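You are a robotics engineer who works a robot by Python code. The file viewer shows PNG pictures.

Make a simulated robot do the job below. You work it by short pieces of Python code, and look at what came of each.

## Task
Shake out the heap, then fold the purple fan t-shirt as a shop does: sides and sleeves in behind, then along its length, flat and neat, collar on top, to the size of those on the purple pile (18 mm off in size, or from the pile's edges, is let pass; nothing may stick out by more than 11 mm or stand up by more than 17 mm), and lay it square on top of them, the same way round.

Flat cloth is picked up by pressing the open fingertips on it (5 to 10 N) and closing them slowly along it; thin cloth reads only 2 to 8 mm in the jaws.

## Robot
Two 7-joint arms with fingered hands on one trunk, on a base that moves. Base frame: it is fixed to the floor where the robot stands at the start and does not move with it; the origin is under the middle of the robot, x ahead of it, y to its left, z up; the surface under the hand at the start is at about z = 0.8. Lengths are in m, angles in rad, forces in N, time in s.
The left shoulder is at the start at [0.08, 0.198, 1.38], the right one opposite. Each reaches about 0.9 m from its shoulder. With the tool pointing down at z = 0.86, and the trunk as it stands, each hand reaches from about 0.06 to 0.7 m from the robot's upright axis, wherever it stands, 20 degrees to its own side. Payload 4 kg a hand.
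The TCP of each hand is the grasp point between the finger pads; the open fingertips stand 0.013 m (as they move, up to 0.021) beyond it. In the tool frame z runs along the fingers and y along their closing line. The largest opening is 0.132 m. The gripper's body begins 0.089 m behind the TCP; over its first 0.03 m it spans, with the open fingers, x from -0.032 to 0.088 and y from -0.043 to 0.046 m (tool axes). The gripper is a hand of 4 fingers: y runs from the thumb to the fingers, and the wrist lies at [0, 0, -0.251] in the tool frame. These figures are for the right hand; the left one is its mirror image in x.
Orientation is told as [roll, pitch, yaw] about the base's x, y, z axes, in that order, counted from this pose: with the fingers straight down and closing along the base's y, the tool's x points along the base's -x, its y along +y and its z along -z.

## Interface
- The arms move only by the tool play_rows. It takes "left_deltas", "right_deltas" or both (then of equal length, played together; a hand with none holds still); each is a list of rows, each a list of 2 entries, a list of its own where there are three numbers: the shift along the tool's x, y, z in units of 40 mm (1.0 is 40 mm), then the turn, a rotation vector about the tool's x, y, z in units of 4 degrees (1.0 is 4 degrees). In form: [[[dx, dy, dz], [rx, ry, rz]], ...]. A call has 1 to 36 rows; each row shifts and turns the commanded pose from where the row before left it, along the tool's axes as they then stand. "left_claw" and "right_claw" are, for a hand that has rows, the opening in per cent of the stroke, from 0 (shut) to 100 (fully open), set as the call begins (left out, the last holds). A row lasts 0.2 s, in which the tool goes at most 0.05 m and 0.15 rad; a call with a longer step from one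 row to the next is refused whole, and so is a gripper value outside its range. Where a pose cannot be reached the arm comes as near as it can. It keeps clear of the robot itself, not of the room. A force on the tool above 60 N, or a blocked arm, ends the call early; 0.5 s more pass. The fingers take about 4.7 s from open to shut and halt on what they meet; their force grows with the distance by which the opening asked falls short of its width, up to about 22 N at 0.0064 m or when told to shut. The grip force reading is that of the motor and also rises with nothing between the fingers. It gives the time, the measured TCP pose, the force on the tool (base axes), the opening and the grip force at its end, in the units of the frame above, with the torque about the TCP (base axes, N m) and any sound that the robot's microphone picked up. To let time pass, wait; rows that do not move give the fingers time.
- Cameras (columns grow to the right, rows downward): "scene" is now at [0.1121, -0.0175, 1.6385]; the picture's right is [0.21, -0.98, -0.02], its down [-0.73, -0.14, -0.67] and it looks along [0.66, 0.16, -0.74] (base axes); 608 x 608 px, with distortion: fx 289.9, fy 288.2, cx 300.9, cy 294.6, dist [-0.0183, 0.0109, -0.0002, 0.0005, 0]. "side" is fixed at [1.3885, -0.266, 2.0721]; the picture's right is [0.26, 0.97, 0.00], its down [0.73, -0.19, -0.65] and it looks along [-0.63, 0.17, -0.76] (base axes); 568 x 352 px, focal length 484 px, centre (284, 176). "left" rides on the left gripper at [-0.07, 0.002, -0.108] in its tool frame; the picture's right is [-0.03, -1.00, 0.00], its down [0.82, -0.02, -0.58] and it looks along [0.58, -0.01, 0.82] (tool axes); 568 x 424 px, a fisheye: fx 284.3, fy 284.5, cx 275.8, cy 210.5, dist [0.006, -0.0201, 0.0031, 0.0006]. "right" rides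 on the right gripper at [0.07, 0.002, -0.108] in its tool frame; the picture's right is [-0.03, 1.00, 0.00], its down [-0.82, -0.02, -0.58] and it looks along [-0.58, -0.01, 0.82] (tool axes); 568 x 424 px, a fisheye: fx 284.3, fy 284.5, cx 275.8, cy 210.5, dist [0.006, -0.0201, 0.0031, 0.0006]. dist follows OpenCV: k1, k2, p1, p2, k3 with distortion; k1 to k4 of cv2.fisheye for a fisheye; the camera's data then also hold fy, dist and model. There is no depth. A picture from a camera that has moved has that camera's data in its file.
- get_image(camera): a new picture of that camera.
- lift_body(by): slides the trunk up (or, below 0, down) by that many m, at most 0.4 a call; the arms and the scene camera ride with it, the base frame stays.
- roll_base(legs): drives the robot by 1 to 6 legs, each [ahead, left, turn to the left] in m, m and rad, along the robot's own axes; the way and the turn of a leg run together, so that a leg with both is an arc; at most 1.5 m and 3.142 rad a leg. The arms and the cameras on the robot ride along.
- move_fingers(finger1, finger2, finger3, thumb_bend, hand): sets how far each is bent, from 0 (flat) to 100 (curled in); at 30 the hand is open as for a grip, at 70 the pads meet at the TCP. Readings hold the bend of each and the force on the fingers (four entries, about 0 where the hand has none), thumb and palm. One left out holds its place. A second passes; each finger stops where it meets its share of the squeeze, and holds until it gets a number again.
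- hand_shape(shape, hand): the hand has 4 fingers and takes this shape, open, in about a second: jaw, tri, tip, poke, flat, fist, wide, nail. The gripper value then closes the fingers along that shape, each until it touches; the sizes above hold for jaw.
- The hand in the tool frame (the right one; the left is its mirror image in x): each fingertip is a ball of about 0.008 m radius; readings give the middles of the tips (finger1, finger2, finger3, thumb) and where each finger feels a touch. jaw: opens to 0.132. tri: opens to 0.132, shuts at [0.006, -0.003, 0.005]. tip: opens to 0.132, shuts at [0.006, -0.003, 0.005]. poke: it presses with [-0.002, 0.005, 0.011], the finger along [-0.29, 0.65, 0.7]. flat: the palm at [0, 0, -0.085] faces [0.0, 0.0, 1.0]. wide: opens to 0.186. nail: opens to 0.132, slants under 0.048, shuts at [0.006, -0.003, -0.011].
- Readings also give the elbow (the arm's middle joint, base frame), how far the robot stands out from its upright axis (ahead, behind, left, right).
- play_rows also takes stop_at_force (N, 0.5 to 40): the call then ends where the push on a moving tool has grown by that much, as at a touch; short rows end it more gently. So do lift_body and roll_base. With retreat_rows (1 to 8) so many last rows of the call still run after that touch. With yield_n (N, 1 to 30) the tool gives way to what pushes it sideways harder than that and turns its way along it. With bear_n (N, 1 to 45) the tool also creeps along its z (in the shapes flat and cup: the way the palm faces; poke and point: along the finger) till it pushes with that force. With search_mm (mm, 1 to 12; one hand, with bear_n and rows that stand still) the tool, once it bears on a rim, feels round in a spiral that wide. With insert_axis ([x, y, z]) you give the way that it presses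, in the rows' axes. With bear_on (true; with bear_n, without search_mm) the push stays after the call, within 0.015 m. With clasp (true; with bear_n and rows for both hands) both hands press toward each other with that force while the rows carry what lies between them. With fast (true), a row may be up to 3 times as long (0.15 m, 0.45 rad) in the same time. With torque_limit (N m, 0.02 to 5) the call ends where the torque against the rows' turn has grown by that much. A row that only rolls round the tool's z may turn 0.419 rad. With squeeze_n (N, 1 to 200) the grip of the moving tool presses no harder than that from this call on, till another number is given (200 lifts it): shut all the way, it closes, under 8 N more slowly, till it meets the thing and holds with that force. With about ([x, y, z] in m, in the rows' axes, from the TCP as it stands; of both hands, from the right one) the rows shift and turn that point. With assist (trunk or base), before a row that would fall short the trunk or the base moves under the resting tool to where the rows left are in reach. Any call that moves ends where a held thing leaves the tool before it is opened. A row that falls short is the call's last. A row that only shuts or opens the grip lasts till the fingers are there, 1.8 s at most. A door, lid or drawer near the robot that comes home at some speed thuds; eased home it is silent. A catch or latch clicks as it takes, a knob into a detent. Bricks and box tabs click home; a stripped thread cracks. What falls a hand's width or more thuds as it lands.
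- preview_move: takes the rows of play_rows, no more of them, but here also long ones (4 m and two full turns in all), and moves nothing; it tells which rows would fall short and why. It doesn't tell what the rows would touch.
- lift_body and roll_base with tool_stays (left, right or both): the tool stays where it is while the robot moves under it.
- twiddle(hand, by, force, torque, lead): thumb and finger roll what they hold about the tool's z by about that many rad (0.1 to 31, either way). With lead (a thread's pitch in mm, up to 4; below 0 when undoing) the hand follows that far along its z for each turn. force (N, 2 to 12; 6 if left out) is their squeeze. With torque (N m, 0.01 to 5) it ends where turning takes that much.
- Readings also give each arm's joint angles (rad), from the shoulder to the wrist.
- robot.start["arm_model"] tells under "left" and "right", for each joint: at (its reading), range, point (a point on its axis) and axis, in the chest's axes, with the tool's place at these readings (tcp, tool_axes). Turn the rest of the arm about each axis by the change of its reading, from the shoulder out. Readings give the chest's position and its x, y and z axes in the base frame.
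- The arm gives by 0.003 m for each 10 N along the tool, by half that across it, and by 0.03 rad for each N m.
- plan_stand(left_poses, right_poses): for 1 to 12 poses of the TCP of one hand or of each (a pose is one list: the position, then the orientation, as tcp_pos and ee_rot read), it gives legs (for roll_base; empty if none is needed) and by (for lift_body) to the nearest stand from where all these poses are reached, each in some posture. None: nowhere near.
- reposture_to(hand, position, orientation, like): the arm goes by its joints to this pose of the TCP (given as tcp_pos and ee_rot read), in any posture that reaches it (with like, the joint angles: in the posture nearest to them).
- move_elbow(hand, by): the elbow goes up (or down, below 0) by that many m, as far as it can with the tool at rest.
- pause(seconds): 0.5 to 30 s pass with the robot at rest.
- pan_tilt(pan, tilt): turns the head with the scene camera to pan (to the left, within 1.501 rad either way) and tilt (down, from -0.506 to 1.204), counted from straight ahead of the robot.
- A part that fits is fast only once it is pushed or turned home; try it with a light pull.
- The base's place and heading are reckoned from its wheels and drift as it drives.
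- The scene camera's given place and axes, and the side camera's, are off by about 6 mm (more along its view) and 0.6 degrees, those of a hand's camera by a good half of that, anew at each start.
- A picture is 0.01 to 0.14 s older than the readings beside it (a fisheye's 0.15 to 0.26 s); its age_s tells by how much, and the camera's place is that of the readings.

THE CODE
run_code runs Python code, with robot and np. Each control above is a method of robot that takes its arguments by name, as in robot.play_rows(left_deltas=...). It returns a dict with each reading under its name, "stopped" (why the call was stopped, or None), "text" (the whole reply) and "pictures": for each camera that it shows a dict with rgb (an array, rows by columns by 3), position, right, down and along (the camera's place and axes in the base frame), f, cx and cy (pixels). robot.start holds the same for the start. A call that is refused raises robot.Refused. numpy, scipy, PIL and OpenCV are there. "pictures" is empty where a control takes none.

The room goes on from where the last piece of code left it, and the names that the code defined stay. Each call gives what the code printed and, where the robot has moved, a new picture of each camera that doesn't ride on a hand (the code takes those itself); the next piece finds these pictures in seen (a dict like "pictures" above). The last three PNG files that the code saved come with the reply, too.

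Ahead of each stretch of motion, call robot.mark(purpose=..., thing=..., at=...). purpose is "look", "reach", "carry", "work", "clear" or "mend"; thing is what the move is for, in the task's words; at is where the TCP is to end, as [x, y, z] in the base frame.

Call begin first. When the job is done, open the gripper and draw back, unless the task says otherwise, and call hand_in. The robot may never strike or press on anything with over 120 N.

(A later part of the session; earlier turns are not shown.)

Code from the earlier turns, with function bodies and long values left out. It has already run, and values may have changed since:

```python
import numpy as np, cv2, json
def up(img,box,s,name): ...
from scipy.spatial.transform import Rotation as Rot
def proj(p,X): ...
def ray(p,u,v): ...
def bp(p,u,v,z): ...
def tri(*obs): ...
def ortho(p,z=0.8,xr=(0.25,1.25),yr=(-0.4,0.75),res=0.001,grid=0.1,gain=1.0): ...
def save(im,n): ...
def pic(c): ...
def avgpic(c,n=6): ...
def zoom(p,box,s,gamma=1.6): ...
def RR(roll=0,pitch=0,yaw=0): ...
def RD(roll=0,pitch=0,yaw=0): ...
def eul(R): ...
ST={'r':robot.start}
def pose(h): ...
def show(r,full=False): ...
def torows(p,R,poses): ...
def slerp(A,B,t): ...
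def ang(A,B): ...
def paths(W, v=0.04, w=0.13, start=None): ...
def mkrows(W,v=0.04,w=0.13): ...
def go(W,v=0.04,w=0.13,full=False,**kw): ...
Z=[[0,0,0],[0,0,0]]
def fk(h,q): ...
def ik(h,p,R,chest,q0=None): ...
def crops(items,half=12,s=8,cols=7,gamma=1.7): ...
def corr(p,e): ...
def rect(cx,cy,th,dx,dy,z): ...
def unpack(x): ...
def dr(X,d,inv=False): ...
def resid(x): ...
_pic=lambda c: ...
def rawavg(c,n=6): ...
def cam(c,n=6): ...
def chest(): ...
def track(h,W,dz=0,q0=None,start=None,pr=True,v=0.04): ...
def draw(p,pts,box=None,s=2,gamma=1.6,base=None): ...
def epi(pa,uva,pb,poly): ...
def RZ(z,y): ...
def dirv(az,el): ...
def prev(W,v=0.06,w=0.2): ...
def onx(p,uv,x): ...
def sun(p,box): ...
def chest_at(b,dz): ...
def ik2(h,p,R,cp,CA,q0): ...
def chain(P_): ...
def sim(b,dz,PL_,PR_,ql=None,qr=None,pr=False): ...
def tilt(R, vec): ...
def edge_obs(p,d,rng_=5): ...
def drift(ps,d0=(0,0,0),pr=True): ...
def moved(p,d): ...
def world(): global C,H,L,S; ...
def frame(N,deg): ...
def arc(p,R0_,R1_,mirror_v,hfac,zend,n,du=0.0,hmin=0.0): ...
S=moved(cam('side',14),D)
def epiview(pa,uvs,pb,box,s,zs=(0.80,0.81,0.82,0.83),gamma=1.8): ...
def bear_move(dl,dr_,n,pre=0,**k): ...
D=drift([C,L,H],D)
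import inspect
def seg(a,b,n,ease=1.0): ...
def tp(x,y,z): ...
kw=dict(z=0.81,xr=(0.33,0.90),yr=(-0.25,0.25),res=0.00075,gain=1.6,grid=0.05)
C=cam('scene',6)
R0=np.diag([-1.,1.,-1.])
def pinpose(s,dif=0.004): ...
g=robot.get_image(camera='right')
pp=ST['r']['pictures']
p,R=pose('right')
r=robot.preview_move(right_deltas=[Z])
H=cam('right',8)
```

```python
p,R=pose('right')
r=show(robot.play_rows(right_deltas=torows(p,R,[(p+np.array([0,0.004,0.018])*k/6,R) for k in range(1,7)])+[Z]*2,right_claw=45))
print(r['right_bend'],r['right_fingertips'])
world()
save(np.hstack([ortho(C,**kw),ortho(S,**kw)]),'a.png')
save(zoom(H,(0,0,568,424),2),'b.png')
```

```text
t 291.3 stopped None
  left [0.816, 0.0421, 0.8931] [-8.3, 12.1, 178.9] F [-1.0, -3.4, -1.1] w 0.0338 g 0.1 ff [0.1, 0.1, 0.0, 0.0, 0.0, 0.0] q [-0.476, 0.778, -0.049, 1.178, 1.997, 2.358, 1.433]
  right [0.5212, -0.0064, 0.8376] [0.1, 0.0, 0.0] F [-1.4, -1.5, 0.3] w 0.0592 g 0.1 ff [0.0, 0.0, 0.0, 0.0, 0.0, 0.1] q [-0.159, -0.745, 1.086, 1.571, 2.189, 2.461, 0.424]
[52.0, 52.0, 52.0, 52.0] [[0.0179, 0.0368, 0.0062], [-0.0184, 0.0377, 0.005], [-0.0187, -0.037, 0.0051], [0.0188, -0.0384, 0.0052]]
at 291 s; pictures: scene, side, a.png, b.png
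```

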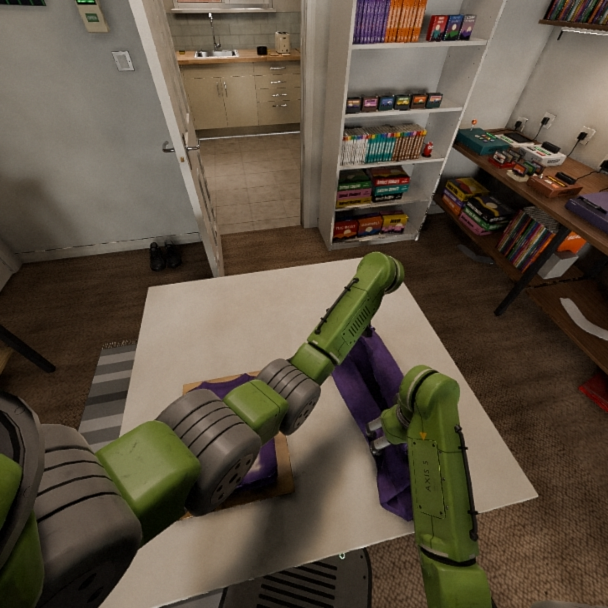

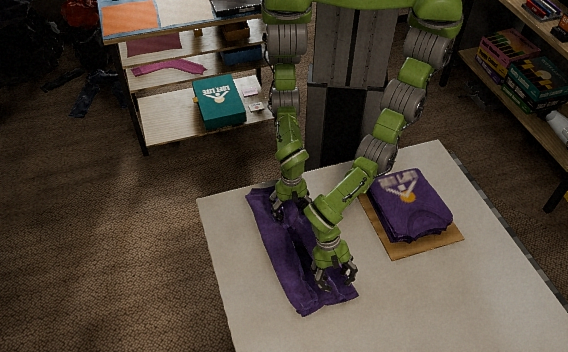

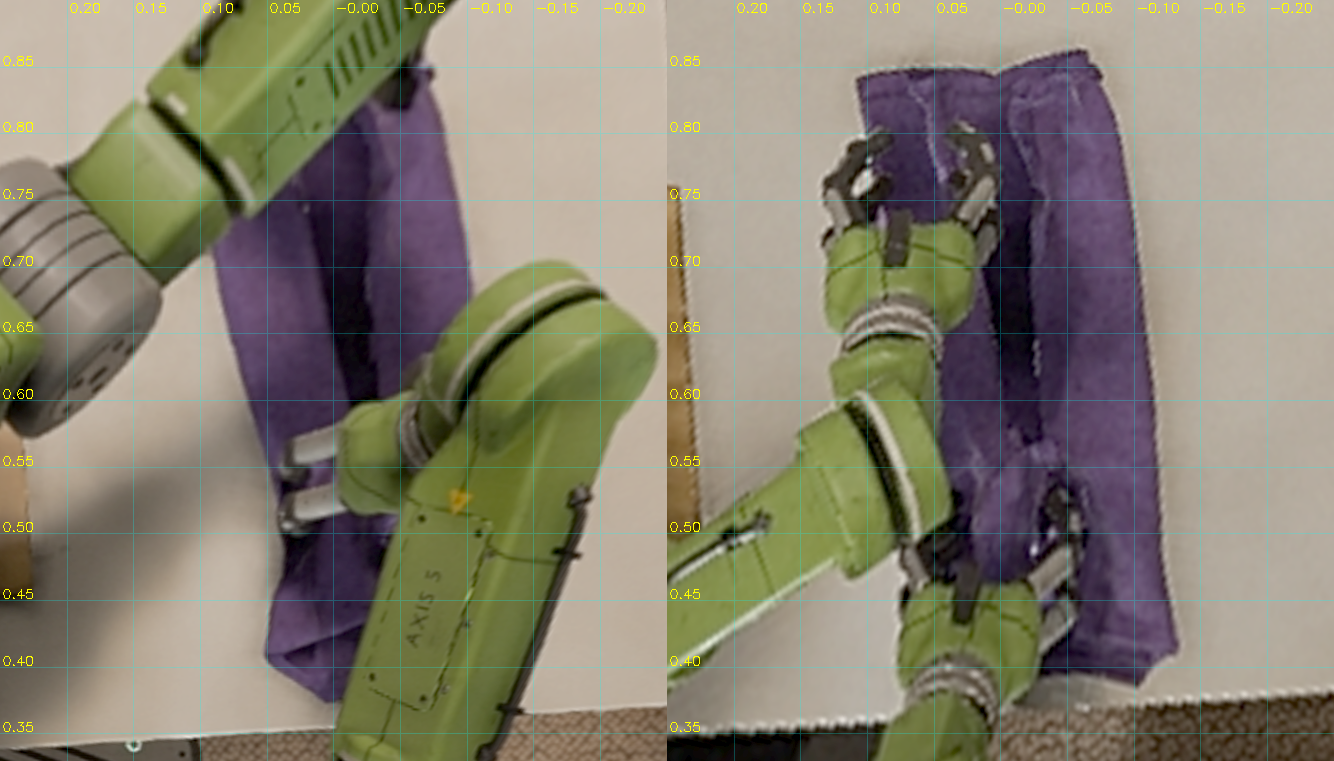

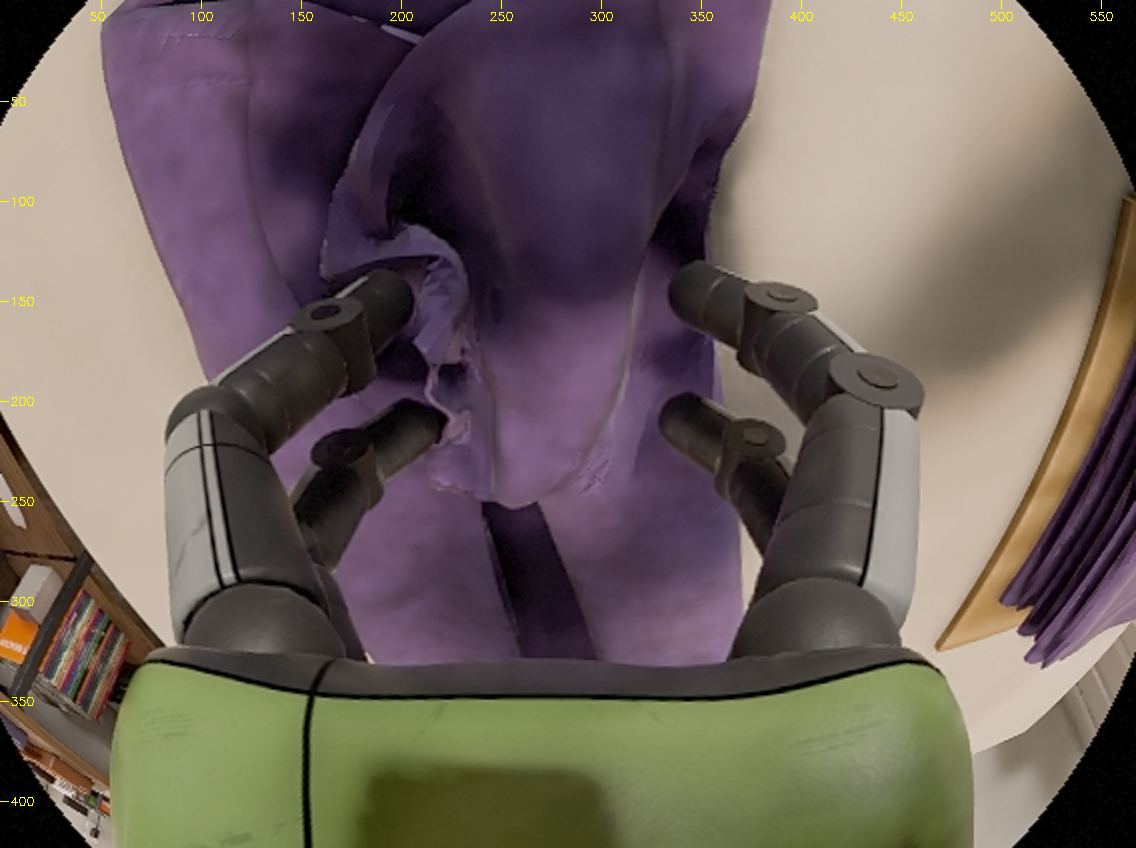

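```python
Rs=tilt(RD(0,0,0),[0,-16]); wop=0.70*0.132; off=Rs@np.array([0,wop/2+0.008,0.005])
robot.mark(purpose='mend',thing='purple fan t-shirt: slide the left edge back out',at=list(tp(0.512,0.057,0.814)[0]))
r=go({'right':[tp(0.514,0.030,0.832),tp(0.512,0.027,0.818)]},v=[0.005,0.007],w=0.05,right_claw=70)
r=show(robot.play_rows(right_deltas=[Z]*4,bear_n=3))
H=cam('right',3)
save(zoom(H,(0,0,568,424),2),'b.png')
```

```text
t 293.7 stopped None
  left [0.816, 0.0421, 0.8931] [-8.3, 12.1, 178.9] F [-1.2, -4.3, -2.2] w 0.0338 g 0.0 ff [0.1, 0.1, 0.0, 0.1, 0.1, 0.1] q [-0.476, 0.778, -0.049, 1.176, 1.998, 2.358, 1.433]
  right [0.5117, -0.0235, 0.8369] [-15.9, 0.4, 0.0] F [-1.1, 0.2, 0.1] w 0.0902 g 0.1 ff [0.1, 0.0, 0.0, 0.0, 0.0, 0.0] q [-0.349, -0.785, 1.059, 1.606, 1.948, 2.389, 0.578]
t 295.0 stopped None
  left [0.816, 0.0422, 0.8931] [-8.3, 12.1, 178.9] F [-1.0, -4.4, -1.7] w 0.0338 g 0.1 ff [0.0, 0.0, 0.0, 0.0, 0.0, 0.0] q [-0.476, 0.778, -0.049, 1.176, 1.998, 2.356, 1.433]
  right [0.5114, -0.0245, 0.8336] [-15.7, 0.4, 0.0] F [-1.6, 0.6, 0.4] w 0.0922 g 0.1 ff [0.1, 0.1, 0.0, 0.1, 0.0, 0.0] q [-0.344, -0.778, 1.045, 1.607, 1.96, 2.375, 0.585]
at 295 s; pictures: scene, side, b.png
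```

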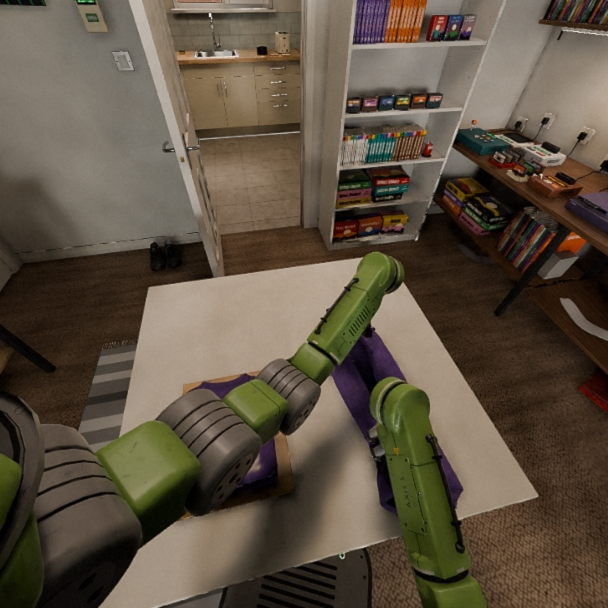

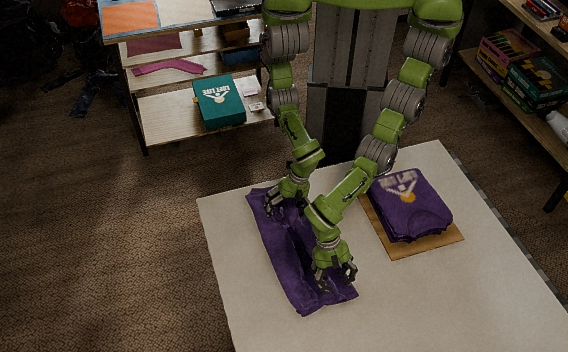

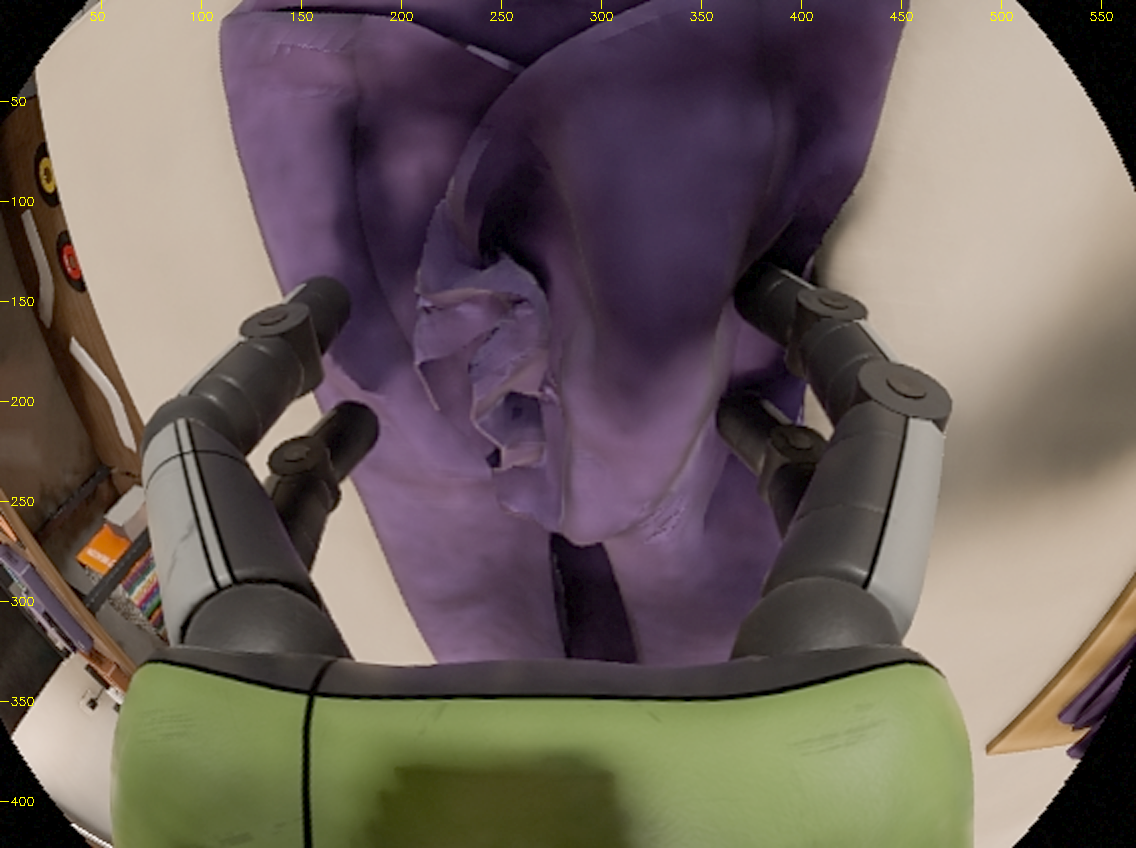

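```python
r=bear_move(None,[-0.003,0.029,0],8,pre=2,bear_n=3)
world()
save(np.hstack([ortho(C,**kw),ortho(S,**kw)]),'a.png')
save(zoom(H,(0,0,568,424),2),'b.png')
H1=H
```

```text
t 297.5 stopped None
  left [0.8159, 0.0421, 0.8931] [-8.3, 12.1, 178.9] F [-1.2, -3.3, -1.8] w 0.0338 g 0.1 ff [0.1, 0.1, 0.0, 0.0, 0.1, 0.0] q [-0.476, 0.778, -0.049, 1.176, 1.998, 2.356, 1.433]
  right [0.5088, 0.0033, 0.8324] [-15.5, 0.2, 0.0] F [0.8, -2.7, 6.0] w 0.0929 g 0.1 ff [0.0, 0.1, 0.0, 0.1, 0.1, 0.0] q [-0.447, -0.784, 1.04, 1.616, 1.932, 2.419, 0.656]
at 298 s; pictures: scene, side, a.png, b.png
```

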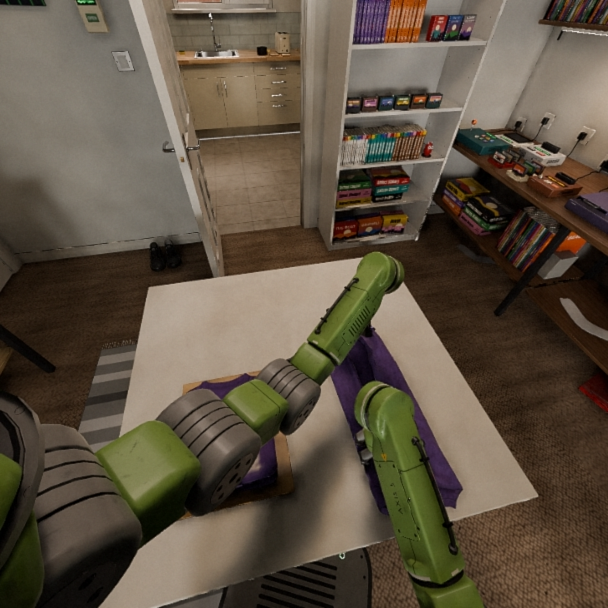

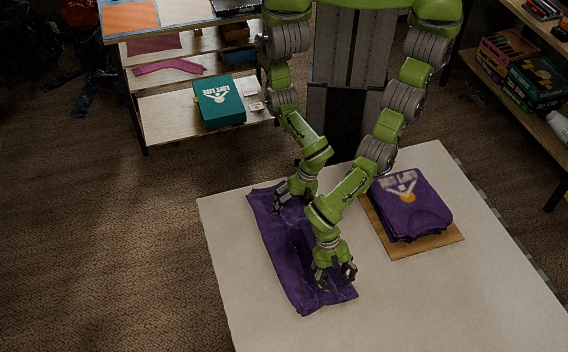

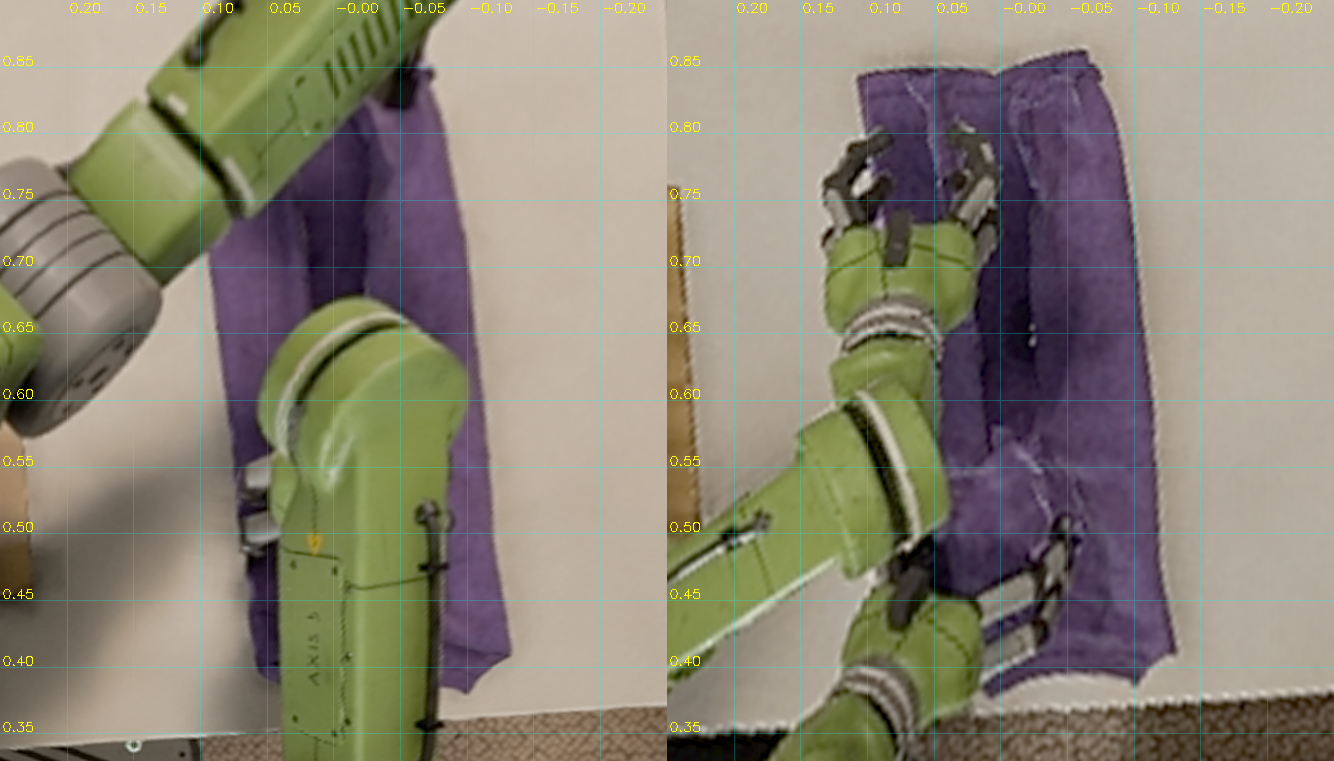

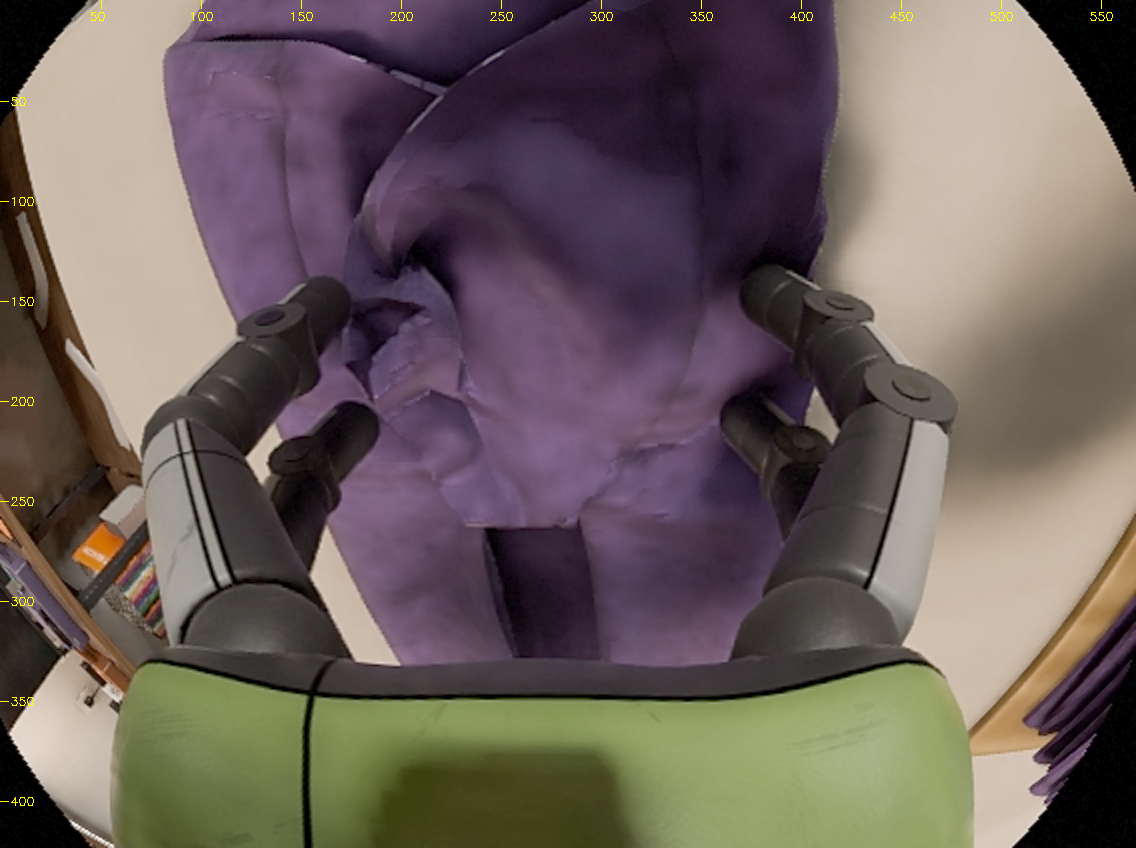

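```python
H1=cam('right',8)
p,R=pose('right')
robot.mark(purpose='clear',thing='purple fan t-shirt',at=[0.53,-0.03,0.885])
r=go({'right':[(p+[0,0,0.02],R),(np.array([0.53,-0.03,0.885]),RD(0,0,0))]},v=[0.01,0.015],w=0.08)
H2=cam('right',8);C=cam('scene',6);S=moved(cam('side',6),D)
save(np.hstack([zoom(H1,(130,60,330,280),4),zoom(H2,(170,20,370,240),4)]),'b.png')
def hp(a):
    a=a.astype(np.float32);return np.clip(128+5*(cv2.GaussianBlur(a,(0,0),1)-cv2.GaussianBlur(a,(0,0),8)),0,255)
ims=[]
for z in (0.808,0.814,0.820,0.826):
    k3=dict(z=z,xr=(0.42,0.62),yr=(-0.13,0.08),res=0.0004,gain=1.7,grid=0)
    a=ortho(H1,**k3).mean(2);b=ortho(H2,**k3).mean(2)
    ims.append(np.dstack([hp(a),hp(b),hp(b)]).astype(np.uint8))
save(np.vstack([np.hstack(ims[:2]),np.hstack(ims[2:])]),'a.png')
save(zoom(H2,(0,0,568,424),2),'c.png')
```

```text
t 299.4 stopped None
  left [0.816, 0.042, 0.8931] [-8.3, 12.1, 178.9] F [-1.3, -3.4, -1.3] w 0.0338 g 0.1 ff [0.0, 0.0, 0.0, 0.1, 0.1, 0.1] q [-0.476, 0.778, -0.047, 1.178, 1.997, 2.358, 1.433]
  right [0.5299, -0.0302, 0.8836] [-0.4, 0.0, 0.1] F [-1.7, -2.2, -0.5] w 0.0931 g 0.1 ff [0.0, 0.0, 0.1, 0.1, 0.0, 0.0] q [-0.094, -0.785, 1.304, 1.471, 2.044, 2.63, 0.218]
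at 299 s; pictures: scene, side, b.png, a.png, c.png
```

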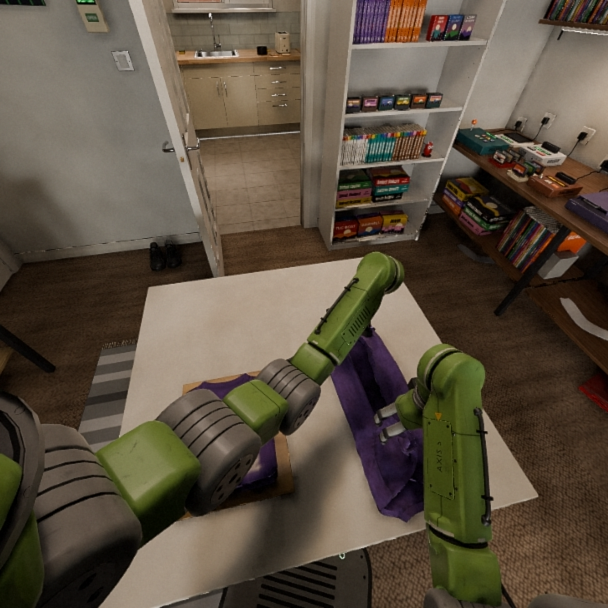

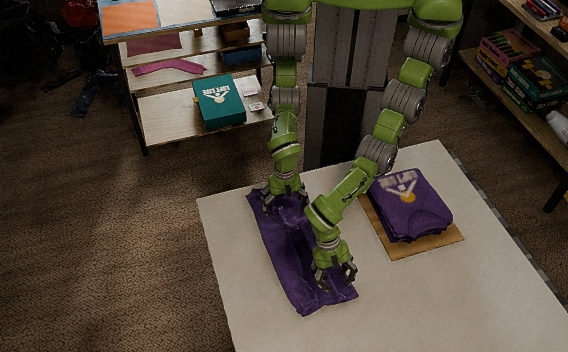

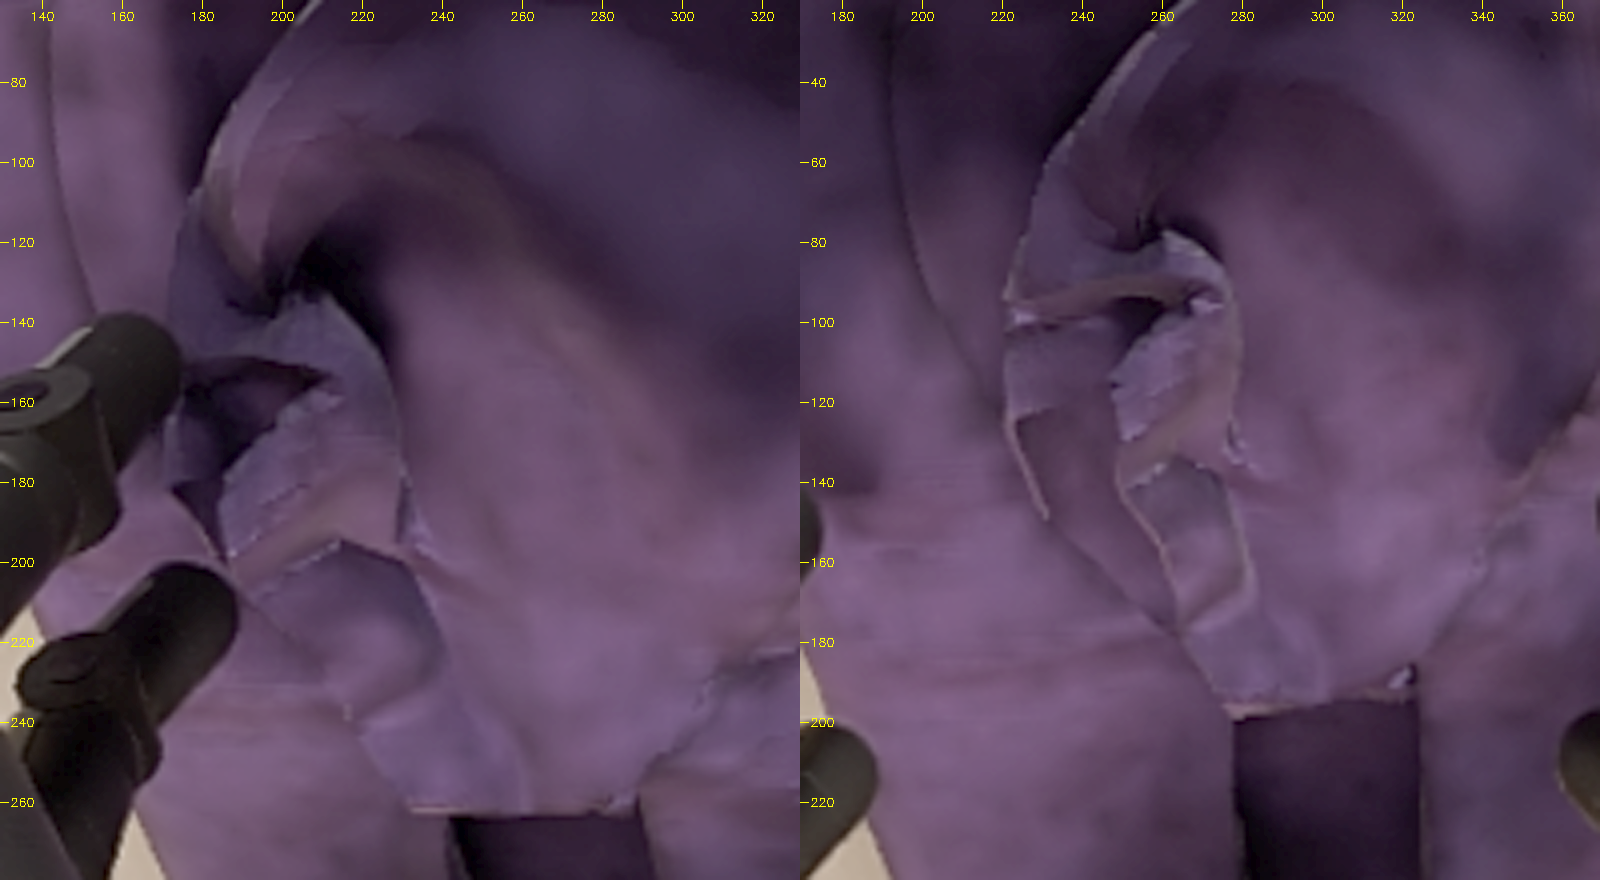

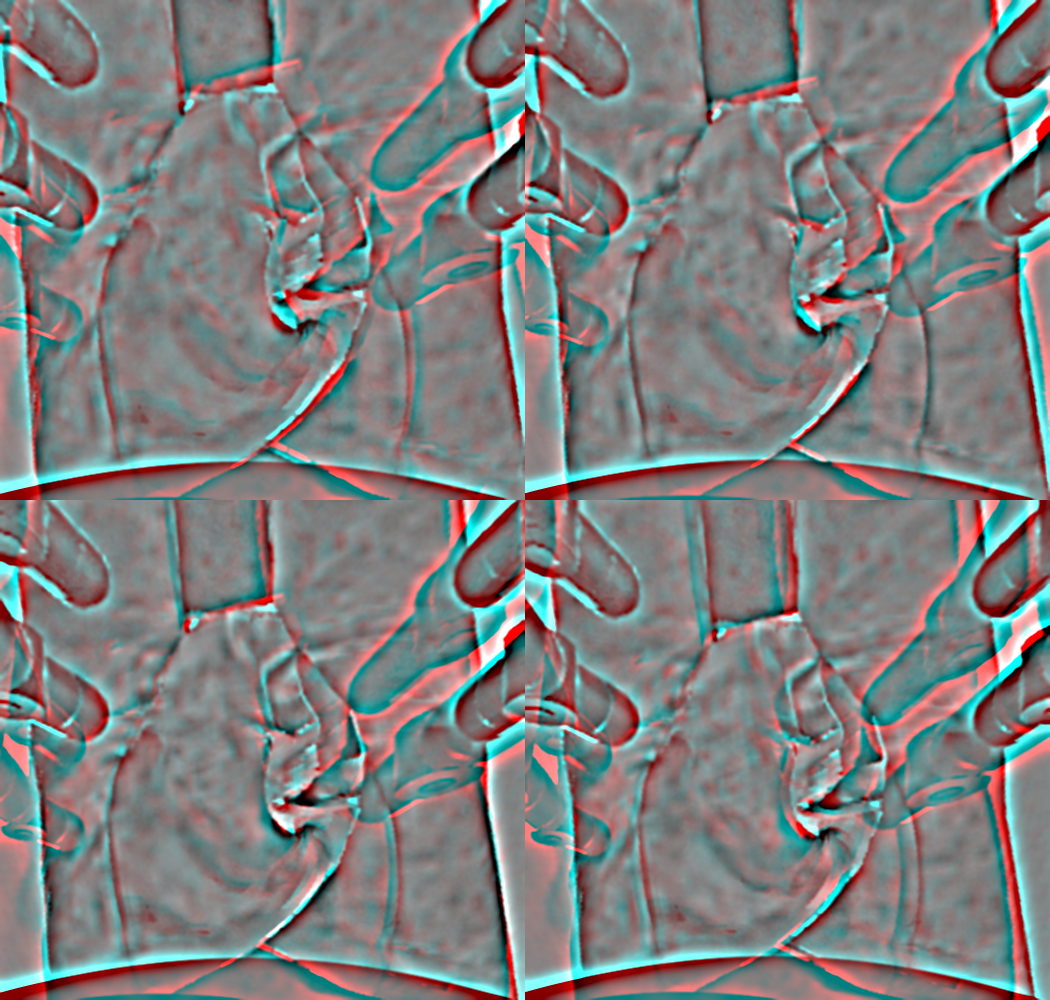

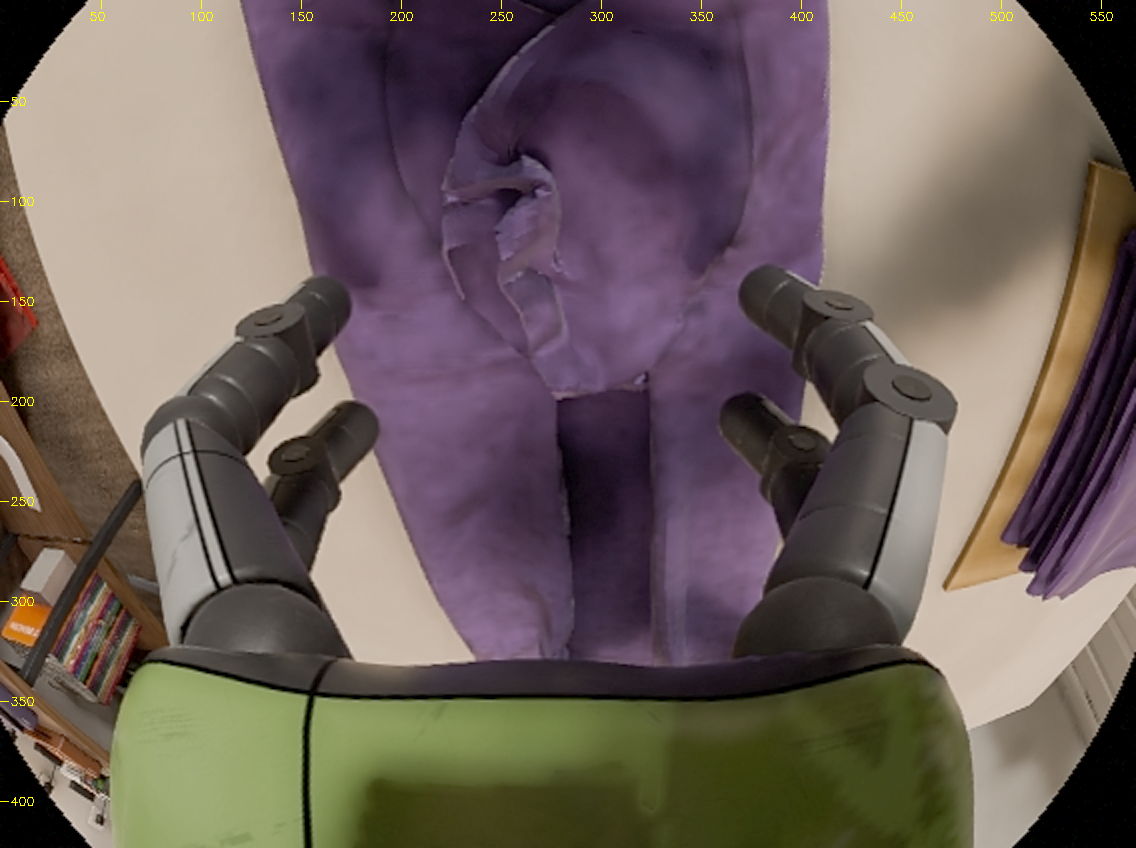

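```python
N,U,V=frame((0.381,-0.037),6.2)
def uv(u,v,z): q=N+U*u+V*v; q[2]=z; return q
def eul(R): return Rot.from_matrix(R@R0.T).as_euler('xyz')
def P6(p,R): return [float(x) for x in list(p)+list(eul(R))]
Ry=RD(0,0,96.2)
def fold_poses(v,sg):
    inw=-sg*V[:2]*4
    return [(uv(0.462,v,0.816),tilt(Ry,inw)),(uv(0.38,v,0.94),tilt(Ry,inw+U[:2]*5)),(uv(0.25,v,0.98),tilt(Ry,inw+U[:2]*12)),(uv(0.12,v,0.93),tilt(Ry,inw+U[:2]*20)),(uv(0.04,v,0.835),tilt(Ry,inw+U[:2]*25)),(uv(0.03,v,0.82),tilt(Ry,inw))]
FL=fold_poses(0.066,1);FR=fold_poses(-0.064,-1)
r=robot.plan_stand(left_poses=[P6(*a) for a in FL],right_poses=[P6(*a) for a in FR]);print(r['text'][:500])
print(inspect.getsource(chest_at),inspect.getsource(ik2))
for b in [(0.15,0.06,0),(0.18,0.06,0),(0.21,0.07,0),(0.18,0.07,-0.12),(0.18,0.05,0.1),(0.2,0.1,-0.2)]:
    for dz in (0,-0.06):
        print(b,dz,sim(b,dz,FL,FR))
```

```text
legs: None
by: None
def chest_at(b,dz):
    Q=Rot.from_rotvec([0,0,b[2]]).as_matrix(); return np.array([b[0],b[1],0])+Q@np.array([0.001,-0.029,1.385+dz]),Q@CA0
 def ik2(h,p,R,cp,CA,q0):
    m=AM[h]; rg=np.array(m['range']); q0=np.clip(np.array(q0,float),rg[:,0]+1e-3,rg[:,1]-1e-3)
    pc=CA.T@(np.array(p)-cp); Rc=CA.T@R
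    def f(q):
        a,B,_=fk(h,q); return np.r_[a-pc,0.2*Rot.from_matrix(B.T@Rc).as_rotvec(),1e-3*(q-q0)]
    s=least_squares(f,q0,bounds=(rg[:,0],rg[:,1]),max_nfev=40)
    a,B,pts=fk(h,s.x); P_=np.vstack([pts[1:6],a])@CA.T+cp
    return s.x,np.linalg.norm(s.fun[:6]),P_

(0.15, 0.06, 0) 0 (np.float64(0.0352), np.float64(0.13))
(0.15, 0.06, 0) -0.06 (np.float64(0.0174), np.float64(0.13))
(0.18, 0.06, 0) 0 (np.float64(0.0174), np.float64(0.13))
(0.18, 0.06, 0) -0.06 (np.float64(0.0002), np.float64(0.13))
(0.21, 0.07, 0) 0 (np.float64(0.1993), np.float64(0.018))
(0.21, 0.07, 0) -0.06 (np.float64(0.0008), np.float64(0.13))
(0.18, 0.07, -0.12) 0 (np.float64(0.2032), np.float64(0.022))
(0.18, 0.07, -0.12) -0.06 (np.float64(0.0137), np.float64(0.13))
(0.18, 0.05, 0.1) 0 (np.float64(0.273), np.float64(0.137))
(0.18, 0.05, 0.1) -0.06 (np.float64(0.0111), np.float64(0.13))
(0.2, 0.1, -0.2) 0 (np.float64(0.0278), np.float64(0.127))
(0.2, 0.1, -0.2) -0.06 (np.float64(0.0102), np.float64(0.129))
at 299 s; pictures: scene, side
```

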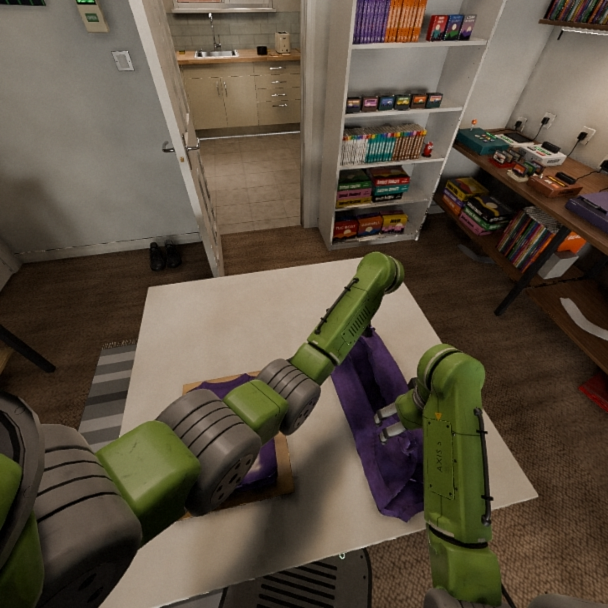

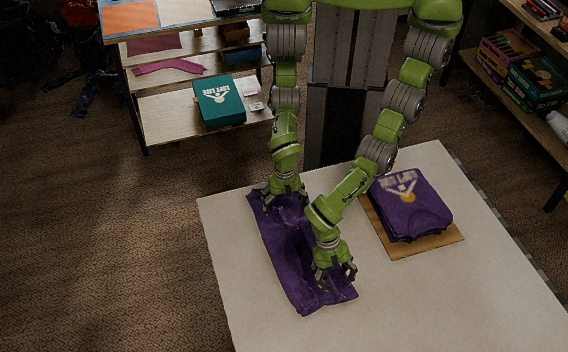

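```python
for idx in ([0,1,2],[2,3,4,5],[4,5],[0]):
    r=robot.plan_stand(left_poses=[P6(*FL[i]) for i in idx],right_poses=[P6(*FR[i]) for i in idx]);print(idx,r['text'][:200].replace('\n',' '))
# clearance test in front of the present stand
hd=-0.349;f=np.array([np.cos(hd),np.sin(hd),0]);l=np.array([-np.sin(hd),np.cos(hd),0]);b=np.array([0.2423,0.2626,0])
Rh=RD(0,0,90+np.degrees(hd))
for ahead in (0.55,0.35):
  for sep,inw in ((0.16,0),(0.13,0),(0.13,5),(0.12,8)):
    c=b+f*ahead+[0,0,0.93]
    W={'left':[(c+l*0.15,Rh),(c+l*sep/2,tilt(Rh,-l[:2]*inw))],'right':[(c-l*0.15,Rh),(c-l*sep/2,tilt(Rh,l[:2]*inw))]}
    print(ahead,sep,inw,end=' ');prev(W)
```

```text
[0, 1, 2] legs: [[0.15, -0.075, 0.0], [0.0, 0.0, 0.262]] by: 0.1
[2, 3, 4, 5] legs: [[-0.075, -0.075, 0.0]] by: 0.1
[4, 5] legs: [[0.0, -0.15, 0.0]] by: 0.0
[0] legs: [[0.15, -0.075, 0.0], [0.0, 0.0, 0.262]] by: 0.0
0.55 0.16 0 12 rows: ['every row is in reach']
0.55 0.13 0 12 rows: ['every row is in reach']
0.55 0.13 5 12 rows: ['every row is in reach']
0.55 0.12 8 12 rows: ['every row is in reach']
0.35 0.16 0 12 rows: ['every row is in reach']
0.35 0.13 0 12 rows: ['every row is in reach']
0.35 0.13 5 12 rows: ['every row is in reach']
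0.35 0.12 8 12 rows: ['every row is in reach']
at 299 s; pictures: scene, side
```

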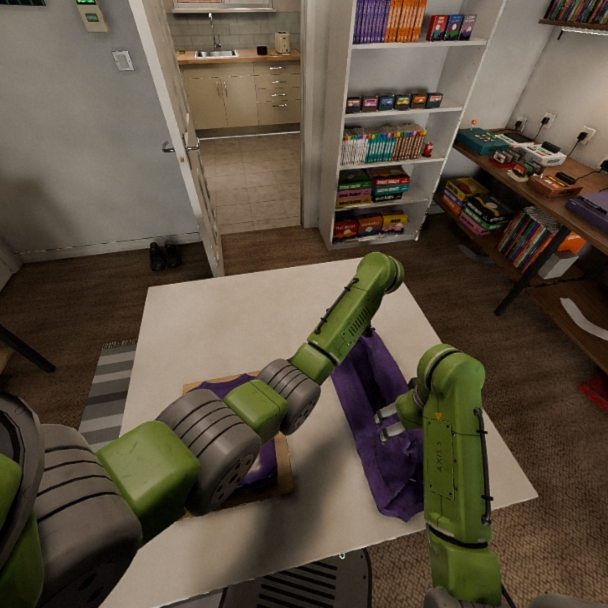

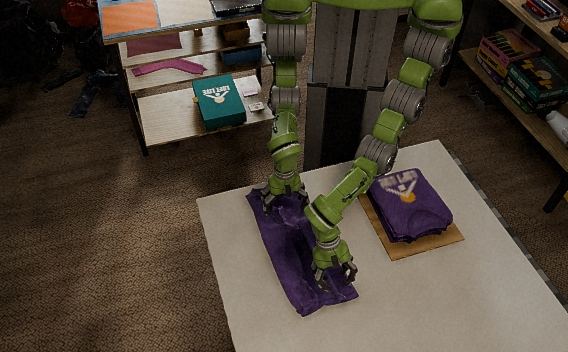

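```python
def virt(b,dz,pr_):
    cb=ST['r']['robot x, y, heading']
    Q=Rot.from_rotvec([0,0,cb[2]-b[2]]).as_matrix()
    return [(Q@(np.array(p)-[b[0],b[1],0])+[cb[0],cb[1],-dz],Q@R) for p,R in pr_]
def vtest(segs,start=None):
    # segs: list of (base,dz,PL,PR); one row per pose
    PL_=[];PR_=[]
    for b,dz,a,c in segs: PL_+=virt(b,dz,a);PR_+=virt(b,dz,c)
    r=robot.preview_move(left_deltas=torows(*pose('left'),PL_),right_deltas=torows(*pose('right'),PR_))
    return [l[:210] for l in r['text'].split('\n') if 'fingertips' not in l]
def fold_poses(v,sg,tend=25):
    inw=-sg*V[:2]*3
    return [(uv(0.40,v+sg*0.03,0.90),tilt(Ry,inw)),(uv(0.462,v,0.816),tilt(Ry,inw)),(uv(0.38,v,0.94),tilt(Ry,inw+U[:2]*5)),(uv(0.25,v,0.98),tilt(Ry,inw+U[:2]*tend*0.5)),(uv(0.12,v,0.93),tilt(Ry,inw+U[:2]*tend*0.8)),(uv(0.04,v,0.835),tilt(Ry,inw+U[:2]*tend)),(uv(0.03,v,0.82),tilt(Ry,inw))]
for tend in (20,8):
  FL=fold_poses(0.066,1,tend);FR=fold_poses(-0.064,-1,tend)
  for b in [(0.17,0.05,0),(0.20,0.06,0),(0.20,0.08,-0.15),(0.23,0.07,0)]:
    for dz in (0.03,-0.04):
        print(tend,b,dz,vtest([(b,dz,FL,FR)]))
```

```text
20 (0.17, 0.05, 0) 0.03 ['right hand would fall short: row 2 (row 2: the arm is stretched; short by 0.008 m and 0.0 rad; another posture of the arm reaches the last pose; with assist the robot looks for a place from which the rows are i']
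20 (0.17, 0.05, 0) -0.04 ['every row is in reach']
20 (0.2, 0.06, 0) 0.03 ['every row is in reach']
20 (0.2, 0.06, 0) -0.04 ['right hand would fall short: row 4 (row 4: joint 3, 6 at its end (1 is at the shoulder); short by 0.024 m and 0.017 rad; another posture of the arm reaches the last pose; with assist the robot looks for a place']
20 (0.2, 0.08, -0.15) 0.03 ['right hand would fall short: row 2 (row 2: the arm is stretched; short by 0.007 m and 0.0 rad; another posture of the arm reaches the last pose; with assist the robot looks for a place from which the rows are i']
20 (0.2, 0.08, -0.15) -0.04 ['left hand would fall short: row 4 (row 4: joint 3, 6 at its end (1 is at the shoulder); short by 0.022 m and 0.017 rad; another posture of the arm reaches the last pose; with assist the robot looks for a place ']
20 (0.23, 0.07, 0) 0.03 ['every row is in reach']
20 (0.23, 0.07, 0) -0.04 ['left hand would fall short: row 4 (row 4: joint 3, 6 at its end (1 is at the shoulder); short by 0.021 m and 0.017 rad; another posture of the arm reaches the last pose; with assist the robot looks for a place ', 'right hand would fall short: row 4, 6, 7 (row 4: joint 3, 6 at its end (1 is at the shoulder); short by 0.047 m and 0.017 rad; another posture of the arm reaches the last pose; with assist the robot looks for a']
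8 (0.17, 0.05, 0) 0.03 ['right hand would fall short: row 2 (row 2: the arm is stretched; short by 0.008 m and 0.0 rad; another posture of the arm reaches the last pose; with assist the robot looks for a place from which the rows are i']
8 (0.17, 0.05, 0) -0.04 ['left hand would fall short: row 4, 5 (row 4: joint 3, 6 at its end (1 is at the shoulder); short by 0.01 m and 0.0 rad; another posture of the arm reaches the last pose; with assist the robot looks for a place ', 'right hand would fall short: row 4, 5 (row 4: joint 3, 6 at its end (1 is at the shoulder); short by 0.028 m and 0.0 rad; another posture of the arm reaches the last pose; with assist the robot looks for a plac']
8 (0.2, 0.06, 0) 0.03 ['every row is in reach']
8 (0.2, 0.06, 0) -0.04 ['left hand would fall short: row 4, 5 (row 4: joint 3, 6 at its end (1 is at the shoulder); short by 0.028 m and 0.0 rad; another posture of the arm reaches the last pose; with assist the robot looks for a place', 'right hand would fall short: row 4, 5 (row 4: joint 3, 6 at its end (1 is at the shoulder); short by 0.05 m and 0.0 rad; another posture of the arm reaches the last pose; with assist the robot looks for a place']
8 (0.2, 0.08, -0.15) 0.03 ['right hand would fall short: row 2 (row 2: the arm is stretched; short by 0.007 m and 0.0 rad; another posture of the arm reaches the last pose; with assist the robot looks for a place from which the rows are i']
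8 (0.2, 0.08, -0.15) -0.04 ['left hand would fall short: row 4, 5 (row 4: joint 3, 6 at its end (1 is at the shoulder); short by 0.046 m and 0.0 rad; another posture of the arm reaches the last pose; with assist the robot looks for a place', 'right hand would fall short: row 4, 5 (row 4: joint 3, 6 at its end (1 is at the shoulder); short by 0.029 m and 0.0 rad; another posture of the arm reaches the last pose; with assist the robot looks for a plac']
8 (0.23, 0.07, 0) 0.03 ['every row is in reach']
8 (0.23, 0.07, 0) -0.04 ['left hand would fall short: row 4, 5 (row 4: joint 3, 6 at its end (1 is at the shoulder); short by 0.045 m and 0.0 rad; another posture of the arm reaches the last pose; with assist the robot looks for a place', 'right hand would fall short: row 4, 5 (row 4: joint 3, 6 at its end (1 is at the shoulder); short by 0.072 m and 0.0 rad; another posture of the arm reaches the last pose; with assist the robot looks for a plac']
at 299 s; pictures: scene, side
```

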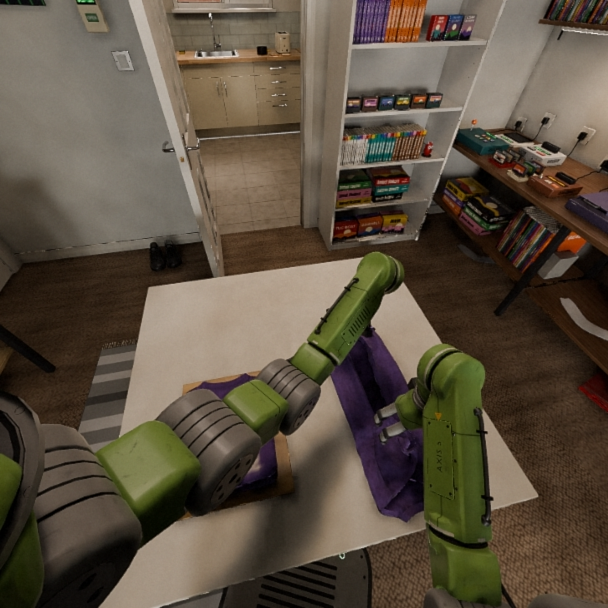

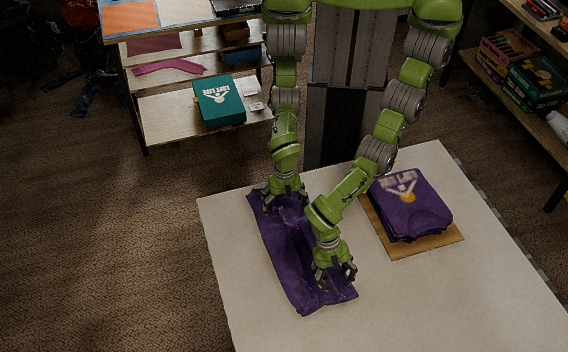

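```python
def leg_to(b):
    c=ST['r']['robot x, y, heading']; d=b[2]-c[2]
    M=np.eye(2) if abs(d)<1e-4 else np.array([[np.sin(d),-(1-np.cos(d))],[1-np.cos(d),np.sin(d)]])/d
    Q=np.array([[np.cos(c[2]),-np.sin(c[2])],[np.sin(c[2]),np.cos(c[2])]])
    a=np.linalg.solve(Q@M,np.array(b[:2])-c[:2]); return [round(float(a[0]),4),round(float(a[1]),4),round(float(d),4)]
lg=leg_to((0.21,0.07,0.0));print(lg)
robot.mark(purpose='reach',thing='purple fan t-shirt, hem corners',at=list(uv(0.462,0.066,0.83)))
show(robot.lift_body(by=0.03))
r=show(robot.roll_base(legs=[lg]));print(r['robot x, y, heading'],r['chest position'])
WL=[(uv(0.44,0.085,0.885),tilt(Ry,-V[:2]*3))];WR=[(uv(0.44,-0.085,0.885),tilt(Ry,V[:2]*3))]
r=prev({'left':WL,'right':WR},v=0.035,w=0.13)
world()
save(np.hstack([ortho(C,**kw),ortho(S,**kw)]),'a.png')
```

```text
[0.0016, -0.1963, 0.349]
t 300.4 stopped None
  left [0.8161, 0.0419, 0.9226] [-8.4, 12.1, 178.9] F [-2.3, -4.1, -1.9] w 0.0338 g 0.1 ff [0.1, 0.0, 0.0, 0.0, 0.0, 0.0] q [-0.476, 0.777, -0.047, 1.175, 1.998, 2.356, 1.433]
  right [0.5297, -0.03, 0.9131] [-0.5, 0.1, 0.1] F [-2.1, -0.8, 1.4] w 0.0931 g 0.1 ff [0.0, 0.1, 0.0, 0.1, 0.0, 0.0] q [-0.096, -0.787, 1.302, 1.473, 2.044, 2.628, 0.222]
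t 302.8 stopped None
  left [0.827, 0.0589, 0.9219] [-8.4, 12.1, -161.1] F [-1.5, -4.5, -0.5] w 0.0338 g 0.1 ff [0.1, 0.0, 0.0, 0.0, 0.0, 0.0] q [-0.436, 0.735, -0.023, 1.234, 1.993, 2.393, 1.37]
  right [0.5817, -0.1068, 0.9126] [-0.5, 0.0, 20.1] F [-1.4, -0.5, -0.1] w 0.0931 g 0.0 ff [0.0, 0.0, 0.1, 0.0, 0.0, 0.0] q [-0.176, -0.785, 1.332, 1.454, 1.991, 2.662, 0.265]
[0.2115, 0.0663, -0.004] [0.2149, 0.0386, 1.3181]
15 rows: ['every row is in reach']
at 303 s; pictures: scene, side, a.png
```

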